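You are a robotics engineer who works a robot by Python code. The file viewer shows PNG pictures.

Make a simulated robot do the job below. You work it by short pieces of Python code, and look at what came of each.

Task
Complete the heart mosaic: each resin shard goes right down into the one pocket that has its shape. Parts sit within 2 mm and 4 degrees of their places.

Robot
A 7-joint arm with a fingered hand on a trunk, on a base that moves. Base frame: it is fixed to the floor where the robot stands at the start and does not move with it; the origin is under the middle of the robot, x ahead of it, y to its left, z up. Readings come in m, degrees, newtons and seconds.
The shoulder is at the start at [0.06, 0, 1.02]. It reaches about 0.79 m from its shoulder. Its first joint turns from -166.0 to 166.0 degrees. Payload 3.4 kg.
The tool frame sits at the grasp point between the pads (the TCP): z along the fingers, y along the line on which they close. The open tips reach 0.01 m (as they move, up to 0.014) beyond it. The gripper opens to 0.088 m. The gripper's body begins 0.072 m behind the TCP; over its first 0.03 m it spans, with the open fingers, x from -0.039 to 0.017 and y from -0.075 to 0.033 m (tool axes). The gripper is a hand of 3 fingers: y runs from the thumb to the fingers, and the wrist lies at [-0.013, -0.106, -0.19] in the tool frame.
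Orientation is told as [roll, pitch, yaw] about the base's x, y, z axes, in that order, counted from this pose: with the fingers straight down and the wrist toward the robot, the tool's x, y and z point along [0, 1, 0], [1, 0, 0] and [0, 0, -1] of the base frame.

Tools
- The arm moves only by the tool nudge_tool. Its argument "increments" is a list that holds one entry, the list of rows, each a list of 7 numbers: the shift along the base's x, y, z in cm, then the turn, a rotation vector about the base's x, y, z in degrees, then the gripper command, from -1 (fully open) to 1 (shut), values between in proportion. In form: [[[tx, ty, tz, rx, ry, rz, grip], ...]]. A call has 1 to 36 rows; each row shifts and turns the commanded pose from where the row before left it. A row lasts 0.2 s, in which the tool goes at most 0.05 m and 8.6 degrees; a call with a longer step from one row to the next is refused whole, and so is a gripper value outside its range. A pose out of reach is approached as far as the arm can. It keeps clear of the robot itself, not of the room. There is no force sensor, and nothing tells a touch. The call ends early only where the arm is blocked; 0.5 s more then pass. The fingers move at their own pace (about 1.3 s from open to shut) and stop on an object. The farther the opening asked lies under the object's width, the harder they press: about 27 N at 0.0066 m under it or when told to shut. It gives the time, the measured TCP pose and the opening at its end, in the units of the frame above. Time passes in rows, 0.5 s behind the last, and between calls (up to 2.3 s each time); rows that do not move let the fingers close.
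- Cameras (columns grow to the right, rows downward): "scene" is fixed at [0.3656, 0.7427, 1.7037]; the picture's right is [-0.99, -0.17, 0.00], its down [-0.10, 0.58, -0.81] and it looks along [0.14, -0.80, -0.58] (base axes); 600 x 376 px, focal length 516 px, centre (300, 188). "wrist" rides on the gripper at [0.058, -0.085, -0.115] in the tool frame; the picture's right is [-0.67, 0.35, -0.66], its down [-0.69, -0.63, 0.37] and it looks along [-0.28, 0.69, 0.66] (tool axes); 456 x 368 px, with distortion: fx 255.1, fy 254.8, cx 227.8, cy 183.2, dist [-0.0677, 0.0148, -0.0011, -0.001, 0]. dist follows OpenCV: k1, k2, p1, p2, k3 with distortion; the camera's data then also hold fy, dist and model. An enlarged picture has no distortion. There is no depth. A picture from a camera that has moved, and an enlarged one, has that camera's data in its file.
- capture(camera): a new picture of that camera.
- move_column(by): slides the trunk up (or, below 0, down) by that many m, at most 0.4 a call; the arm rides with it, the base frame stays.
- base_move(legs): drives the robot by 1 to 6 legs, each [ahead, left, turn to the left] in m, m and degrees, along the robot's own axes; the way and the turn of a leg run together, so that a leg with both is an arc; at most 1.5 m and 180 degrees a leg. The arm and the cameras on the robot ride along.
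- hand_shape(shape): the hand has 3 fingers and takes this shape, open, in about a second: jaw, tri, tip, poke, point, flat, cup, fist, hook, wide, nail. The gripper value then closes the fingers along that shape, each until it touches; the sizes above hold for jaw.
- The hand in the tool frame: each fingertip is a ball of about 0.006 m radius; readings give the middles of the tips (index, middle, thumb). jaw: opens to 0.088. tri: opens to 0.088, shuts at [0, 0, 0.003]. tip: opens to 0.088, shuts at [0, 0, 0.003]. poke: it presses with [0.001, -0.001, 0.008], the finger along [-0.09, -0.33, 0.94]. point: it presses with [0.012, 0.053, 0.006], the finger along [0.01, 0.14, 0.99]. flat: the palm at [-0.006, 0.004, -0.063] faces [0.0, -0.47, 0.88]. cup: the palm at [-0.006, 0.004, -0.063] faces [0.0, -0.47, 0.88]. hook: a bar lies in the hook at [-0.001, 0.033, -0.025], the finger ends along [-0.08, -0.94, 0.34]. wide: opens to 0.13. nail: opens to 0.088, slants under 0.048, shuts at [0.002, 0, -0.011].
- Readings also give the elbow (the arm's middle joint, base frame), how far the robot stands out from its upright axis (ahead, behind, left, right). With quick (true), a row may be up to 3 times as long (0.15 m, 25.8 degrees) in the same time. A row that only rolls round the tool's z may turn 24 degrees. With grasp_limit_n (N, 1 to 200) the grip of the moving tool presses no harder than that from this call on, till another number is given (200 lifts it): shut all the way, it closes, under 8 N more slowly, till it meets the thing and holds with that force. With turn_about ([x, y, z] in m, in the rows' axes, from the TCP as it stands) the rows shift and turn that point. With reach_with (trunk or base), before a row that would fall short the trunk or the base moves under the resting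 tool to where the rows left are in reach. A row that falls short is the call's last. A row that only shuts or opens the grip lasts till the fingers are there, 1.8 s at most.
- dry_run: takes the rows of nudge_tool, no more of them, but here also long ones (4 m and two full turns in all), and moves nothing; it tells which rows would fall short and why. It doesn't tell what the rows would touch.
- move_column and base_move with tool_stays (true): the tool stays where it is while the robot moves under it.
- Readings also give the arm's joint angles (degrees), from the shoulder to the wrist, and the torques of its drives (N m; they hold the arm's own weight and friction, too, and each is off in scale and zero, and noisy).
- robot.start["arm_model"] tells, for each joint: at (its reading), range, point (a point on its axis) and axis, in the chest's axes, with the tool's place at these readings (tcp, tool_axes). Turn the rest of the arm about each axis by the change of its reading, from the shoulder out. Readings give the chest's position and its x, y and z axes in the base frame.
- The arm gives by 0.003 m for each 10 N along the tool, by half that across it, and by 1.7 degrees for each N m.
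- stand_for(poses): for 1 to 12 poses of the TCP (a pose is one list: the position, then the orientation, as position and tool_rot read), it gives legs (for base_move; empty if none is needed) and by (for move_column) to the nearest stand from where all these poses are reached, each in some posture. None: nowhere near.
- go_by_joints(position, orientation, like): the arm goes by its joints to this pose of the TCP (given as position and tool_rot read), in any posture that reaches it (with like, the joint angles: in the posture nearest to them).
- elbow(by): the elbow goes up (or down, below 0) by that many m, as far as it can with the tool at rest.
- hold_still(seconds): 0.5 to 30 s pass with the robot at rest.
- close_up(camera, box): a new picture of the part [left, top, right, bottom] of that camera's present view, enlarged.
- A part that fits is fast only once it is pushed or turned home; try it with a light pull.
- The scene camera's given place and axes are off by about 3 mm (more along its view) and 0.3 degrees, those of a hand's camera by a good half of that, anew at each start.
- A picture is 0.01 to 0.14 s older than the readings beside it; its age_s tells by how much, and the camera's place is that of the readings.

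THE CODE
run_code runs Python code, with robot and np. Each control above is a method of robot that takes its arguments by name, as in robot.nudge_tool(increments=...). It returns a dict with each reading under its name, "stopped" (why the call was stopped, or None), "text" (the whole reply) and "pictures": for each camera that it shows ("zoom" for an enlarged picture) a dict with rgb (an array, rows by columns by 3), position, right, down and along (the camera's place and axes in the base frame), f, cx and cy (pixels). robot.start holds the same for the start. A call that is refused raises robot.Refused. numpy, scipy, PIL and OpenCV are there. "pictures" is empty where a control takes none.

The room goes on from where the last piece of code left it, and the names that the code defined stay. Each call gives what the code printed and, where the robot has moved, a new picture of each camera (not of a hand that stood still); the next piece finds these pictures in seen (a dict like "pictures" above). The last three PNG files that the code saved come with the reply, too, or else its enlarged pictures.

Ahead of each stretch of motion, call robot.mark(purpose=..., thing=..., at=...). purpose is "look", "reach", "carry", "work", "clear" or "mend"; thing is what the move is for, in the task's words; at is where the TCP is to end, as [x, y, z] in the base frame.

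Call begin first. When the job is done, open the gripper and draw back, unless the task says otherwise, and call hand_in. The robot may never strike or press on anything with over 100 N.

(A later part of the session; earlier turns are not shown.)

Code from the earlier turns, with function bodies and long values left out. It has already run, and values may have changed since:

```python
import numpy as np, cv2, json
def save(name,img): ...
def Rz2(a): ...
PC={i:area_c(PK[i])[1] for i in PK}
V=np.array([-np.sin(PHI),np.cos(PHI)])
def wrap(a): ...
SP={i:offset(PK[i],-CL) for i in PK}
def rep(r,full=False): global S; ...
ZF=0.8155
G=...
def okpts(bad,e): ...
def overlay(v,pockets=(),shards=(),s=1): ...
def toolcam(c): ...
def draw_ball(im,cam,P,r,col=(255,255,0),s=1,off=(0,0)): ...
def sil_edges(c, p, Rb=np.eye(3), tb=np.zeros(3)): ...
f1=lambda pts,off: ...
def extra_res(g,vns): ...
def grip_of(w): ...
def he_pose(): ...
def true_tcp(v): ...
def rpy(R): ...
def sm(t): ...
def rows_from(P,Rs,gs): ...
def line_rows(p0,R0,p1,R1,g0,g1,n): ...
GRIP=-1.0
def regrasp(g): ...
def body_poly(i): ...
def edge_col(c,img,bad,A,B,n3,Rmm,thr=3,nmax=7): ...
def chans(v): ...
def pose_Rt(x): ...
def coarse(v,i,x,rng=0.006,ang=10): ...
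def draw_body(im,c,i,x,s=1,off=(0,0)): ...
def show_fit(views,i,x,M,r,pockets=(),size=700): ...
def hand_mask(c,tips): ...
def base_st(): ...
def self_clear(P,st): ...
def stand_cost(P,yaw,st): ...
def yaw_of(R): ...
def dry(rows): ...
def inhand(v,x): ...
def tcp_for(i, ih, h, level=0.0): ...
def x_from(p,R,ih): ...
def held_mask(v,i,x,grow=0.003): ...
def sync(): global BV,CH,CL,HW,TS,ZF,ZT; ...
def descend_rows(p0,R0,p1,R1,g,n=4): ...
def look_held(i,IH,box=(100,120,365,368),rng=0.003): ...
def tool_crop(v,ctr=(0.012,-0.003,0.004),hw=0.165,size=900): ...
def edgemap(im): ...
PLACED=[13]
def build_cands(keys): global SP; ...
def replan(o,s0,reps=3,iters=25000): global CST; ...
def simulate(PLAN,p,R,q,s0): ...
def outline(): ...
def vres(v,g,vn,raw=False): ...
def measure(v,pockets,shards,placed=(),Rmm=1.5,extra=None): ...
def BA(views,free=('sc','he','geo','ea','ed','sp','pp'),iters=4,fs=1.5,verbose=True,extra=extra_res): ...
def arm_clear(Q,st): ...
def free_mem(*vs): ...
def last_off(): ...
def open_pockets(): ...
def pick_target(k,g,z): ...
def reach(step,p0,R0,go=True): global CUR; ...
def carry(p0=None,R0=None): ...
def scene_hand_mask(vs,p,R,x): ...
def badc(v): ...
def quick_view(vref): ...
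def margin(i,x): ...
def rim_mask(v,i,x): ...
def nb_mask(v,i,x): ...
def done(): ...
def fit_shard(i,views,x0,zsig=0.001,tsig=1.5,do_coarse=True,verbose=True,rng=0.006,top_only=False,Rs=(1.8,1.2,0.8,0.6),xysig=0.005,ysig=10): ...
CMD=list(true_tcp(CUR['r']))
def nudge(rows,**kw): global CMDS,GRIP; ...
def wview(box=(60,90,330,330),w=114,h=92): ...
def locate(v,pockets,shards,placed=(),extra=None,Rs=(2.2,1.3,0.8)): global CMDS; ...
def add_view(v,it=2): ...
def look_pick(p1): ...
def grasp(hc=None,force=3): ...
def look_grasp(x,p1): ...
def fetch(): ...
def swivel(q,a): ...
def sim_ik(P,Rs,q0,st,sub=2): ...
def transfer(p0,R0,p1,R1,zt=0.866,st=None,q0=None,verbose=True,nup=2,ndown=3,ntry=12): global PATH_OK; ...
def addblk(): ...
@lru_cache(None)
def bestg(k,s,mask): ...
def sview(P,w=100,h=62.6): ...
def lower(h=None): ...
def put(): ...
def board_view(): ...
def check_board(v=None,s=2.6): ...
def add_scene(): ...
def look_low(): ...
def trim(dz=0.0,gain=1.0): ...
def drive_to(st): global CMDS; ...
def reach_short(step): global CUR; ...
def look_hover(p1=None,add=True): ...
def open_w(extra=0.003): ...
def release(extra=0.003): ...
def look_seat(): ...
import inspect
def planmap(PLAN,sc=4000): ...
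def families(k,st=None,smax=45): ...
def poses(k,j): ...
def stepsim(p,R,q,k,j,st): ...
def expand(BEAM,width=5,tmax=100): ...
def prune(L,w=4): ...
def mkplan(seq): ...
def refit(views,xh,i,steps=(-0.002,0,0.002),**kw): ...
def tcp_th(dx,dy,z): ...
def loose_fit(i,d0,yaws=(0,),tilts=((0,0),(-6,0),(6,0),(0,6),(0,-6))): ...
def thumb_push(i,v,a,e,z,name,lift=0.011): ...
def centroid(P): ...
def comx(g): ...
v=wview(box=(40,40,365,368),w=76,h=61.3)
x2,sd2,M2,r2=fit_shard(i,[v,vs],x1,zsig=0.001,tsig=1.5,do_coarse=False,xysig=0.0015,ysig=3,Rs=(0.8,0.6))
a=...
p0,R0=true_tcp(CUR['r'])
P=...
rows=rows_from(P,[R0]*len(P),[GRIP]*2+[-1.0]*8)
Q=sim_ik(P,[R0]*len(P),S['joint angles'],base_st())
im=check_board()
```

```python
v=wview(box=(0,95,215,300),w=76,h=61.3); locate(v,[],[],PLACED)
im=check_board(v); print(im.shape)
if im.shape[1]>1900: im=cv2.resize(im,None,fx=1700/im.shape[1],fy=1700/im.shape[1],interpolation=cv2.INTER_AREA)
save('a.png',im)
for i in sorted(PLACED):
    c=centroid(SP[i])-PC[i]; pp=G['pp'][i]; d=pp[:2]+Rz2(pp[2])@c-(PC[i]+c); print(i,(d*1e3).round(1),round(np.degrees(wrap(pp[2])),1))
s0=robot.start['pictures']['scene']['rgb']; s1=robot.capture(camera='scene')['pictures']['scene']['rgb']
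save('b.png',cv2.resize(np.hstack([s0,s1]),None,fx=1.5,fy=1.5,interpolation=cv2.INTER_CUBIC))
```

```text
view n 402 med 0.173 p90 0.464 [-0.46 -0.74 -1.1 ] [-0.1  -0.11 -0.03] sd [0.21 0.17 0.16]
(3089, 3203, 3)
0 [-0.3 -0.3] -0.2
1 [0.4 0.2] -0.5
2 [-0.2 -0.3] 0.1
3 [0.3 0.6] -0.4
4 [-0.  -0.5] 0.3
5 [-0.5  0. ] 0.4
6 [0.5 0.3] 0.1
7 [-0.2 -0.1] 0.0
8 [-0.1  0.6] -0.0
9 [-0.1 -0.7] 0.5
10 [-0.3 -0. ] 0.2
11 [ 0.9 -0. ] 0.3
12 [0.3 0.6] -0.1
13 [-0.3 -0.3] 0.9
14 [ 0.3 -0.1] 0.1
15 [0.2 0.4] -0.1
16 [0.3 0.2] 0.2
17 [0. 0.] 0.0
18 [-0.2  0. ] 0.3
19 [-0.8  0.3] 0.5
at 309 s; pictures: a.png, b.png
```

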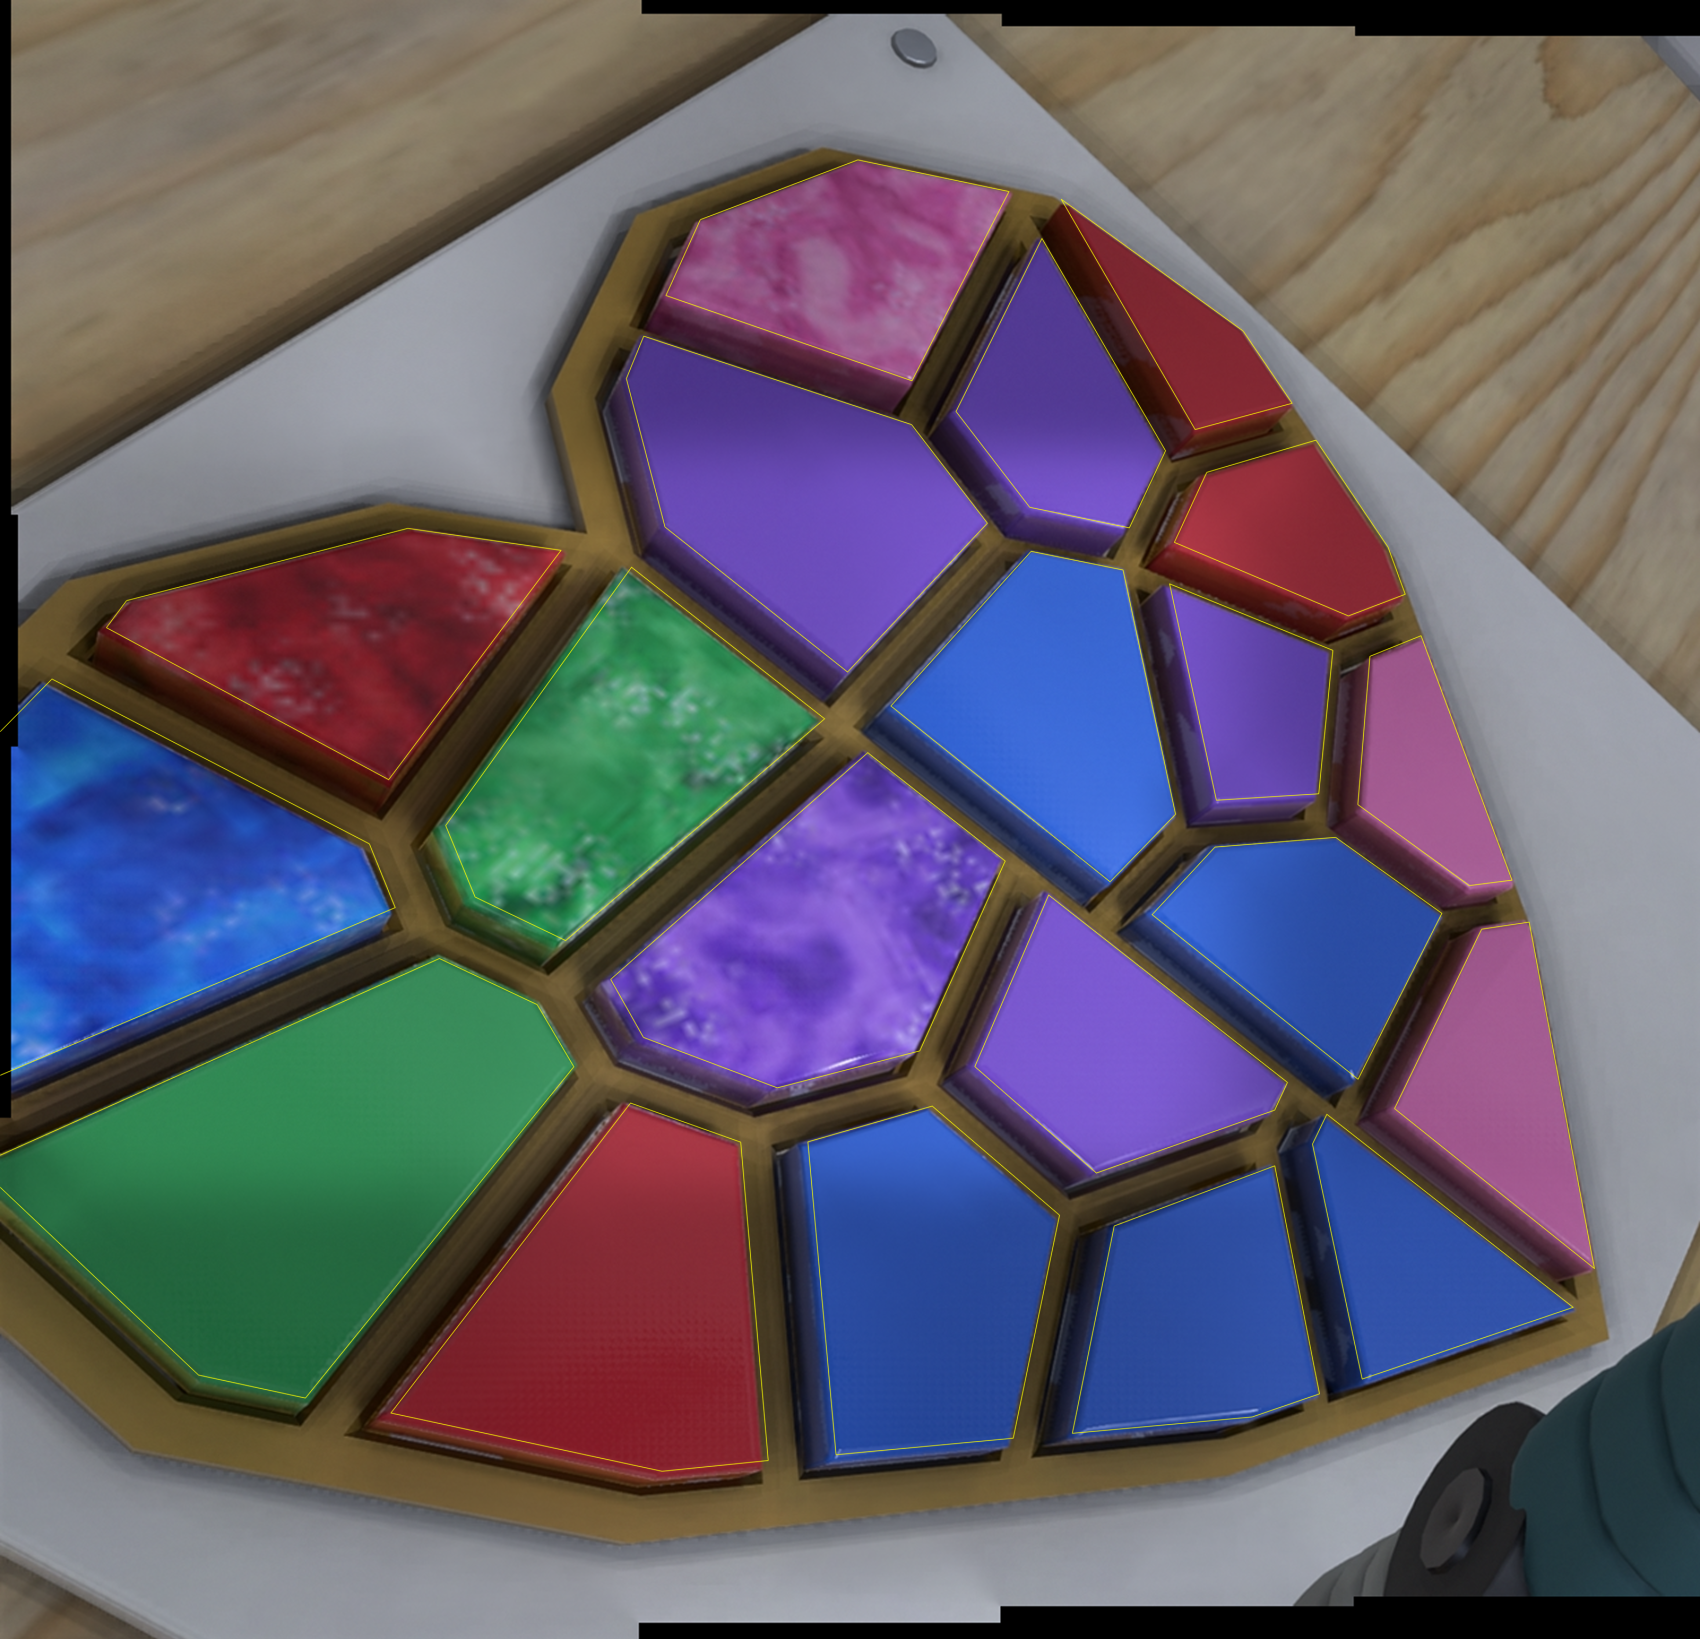

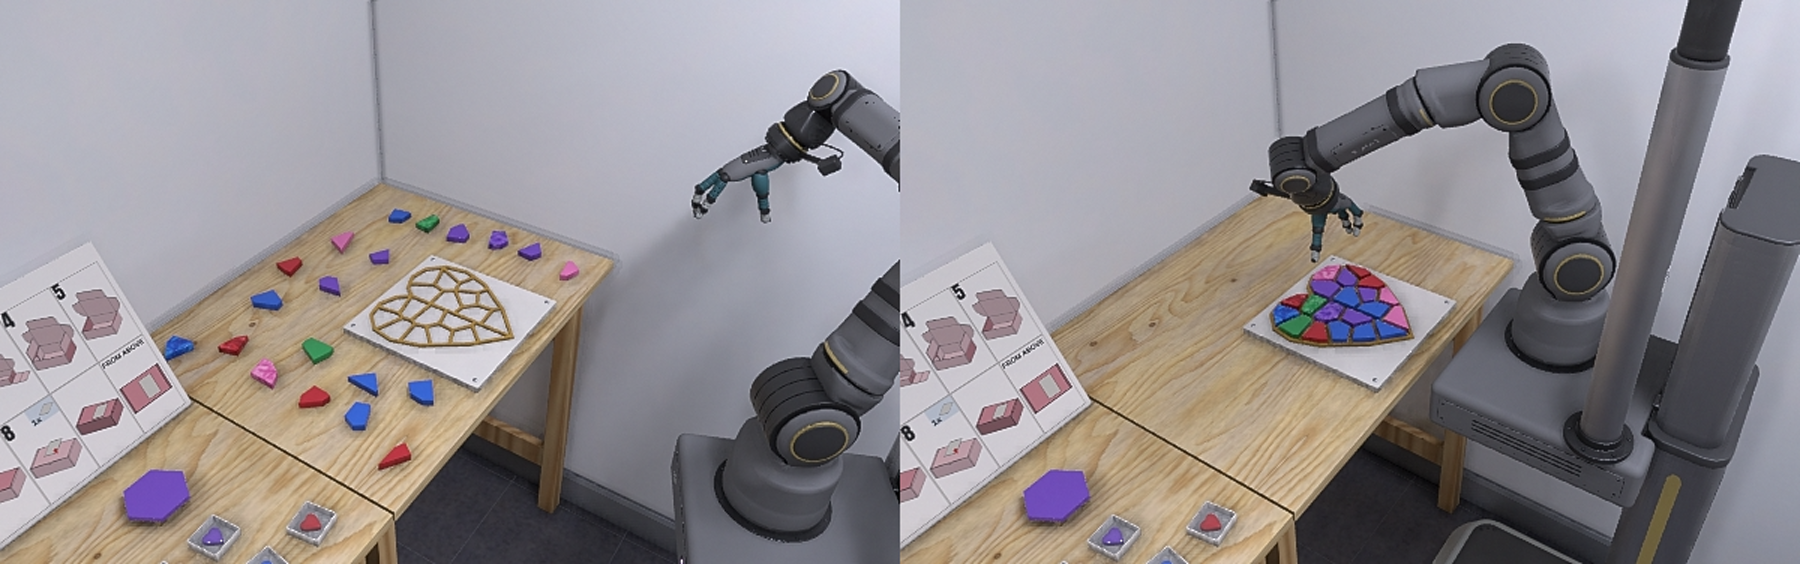

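Request:
hand_in()

```text
Handed in.
```

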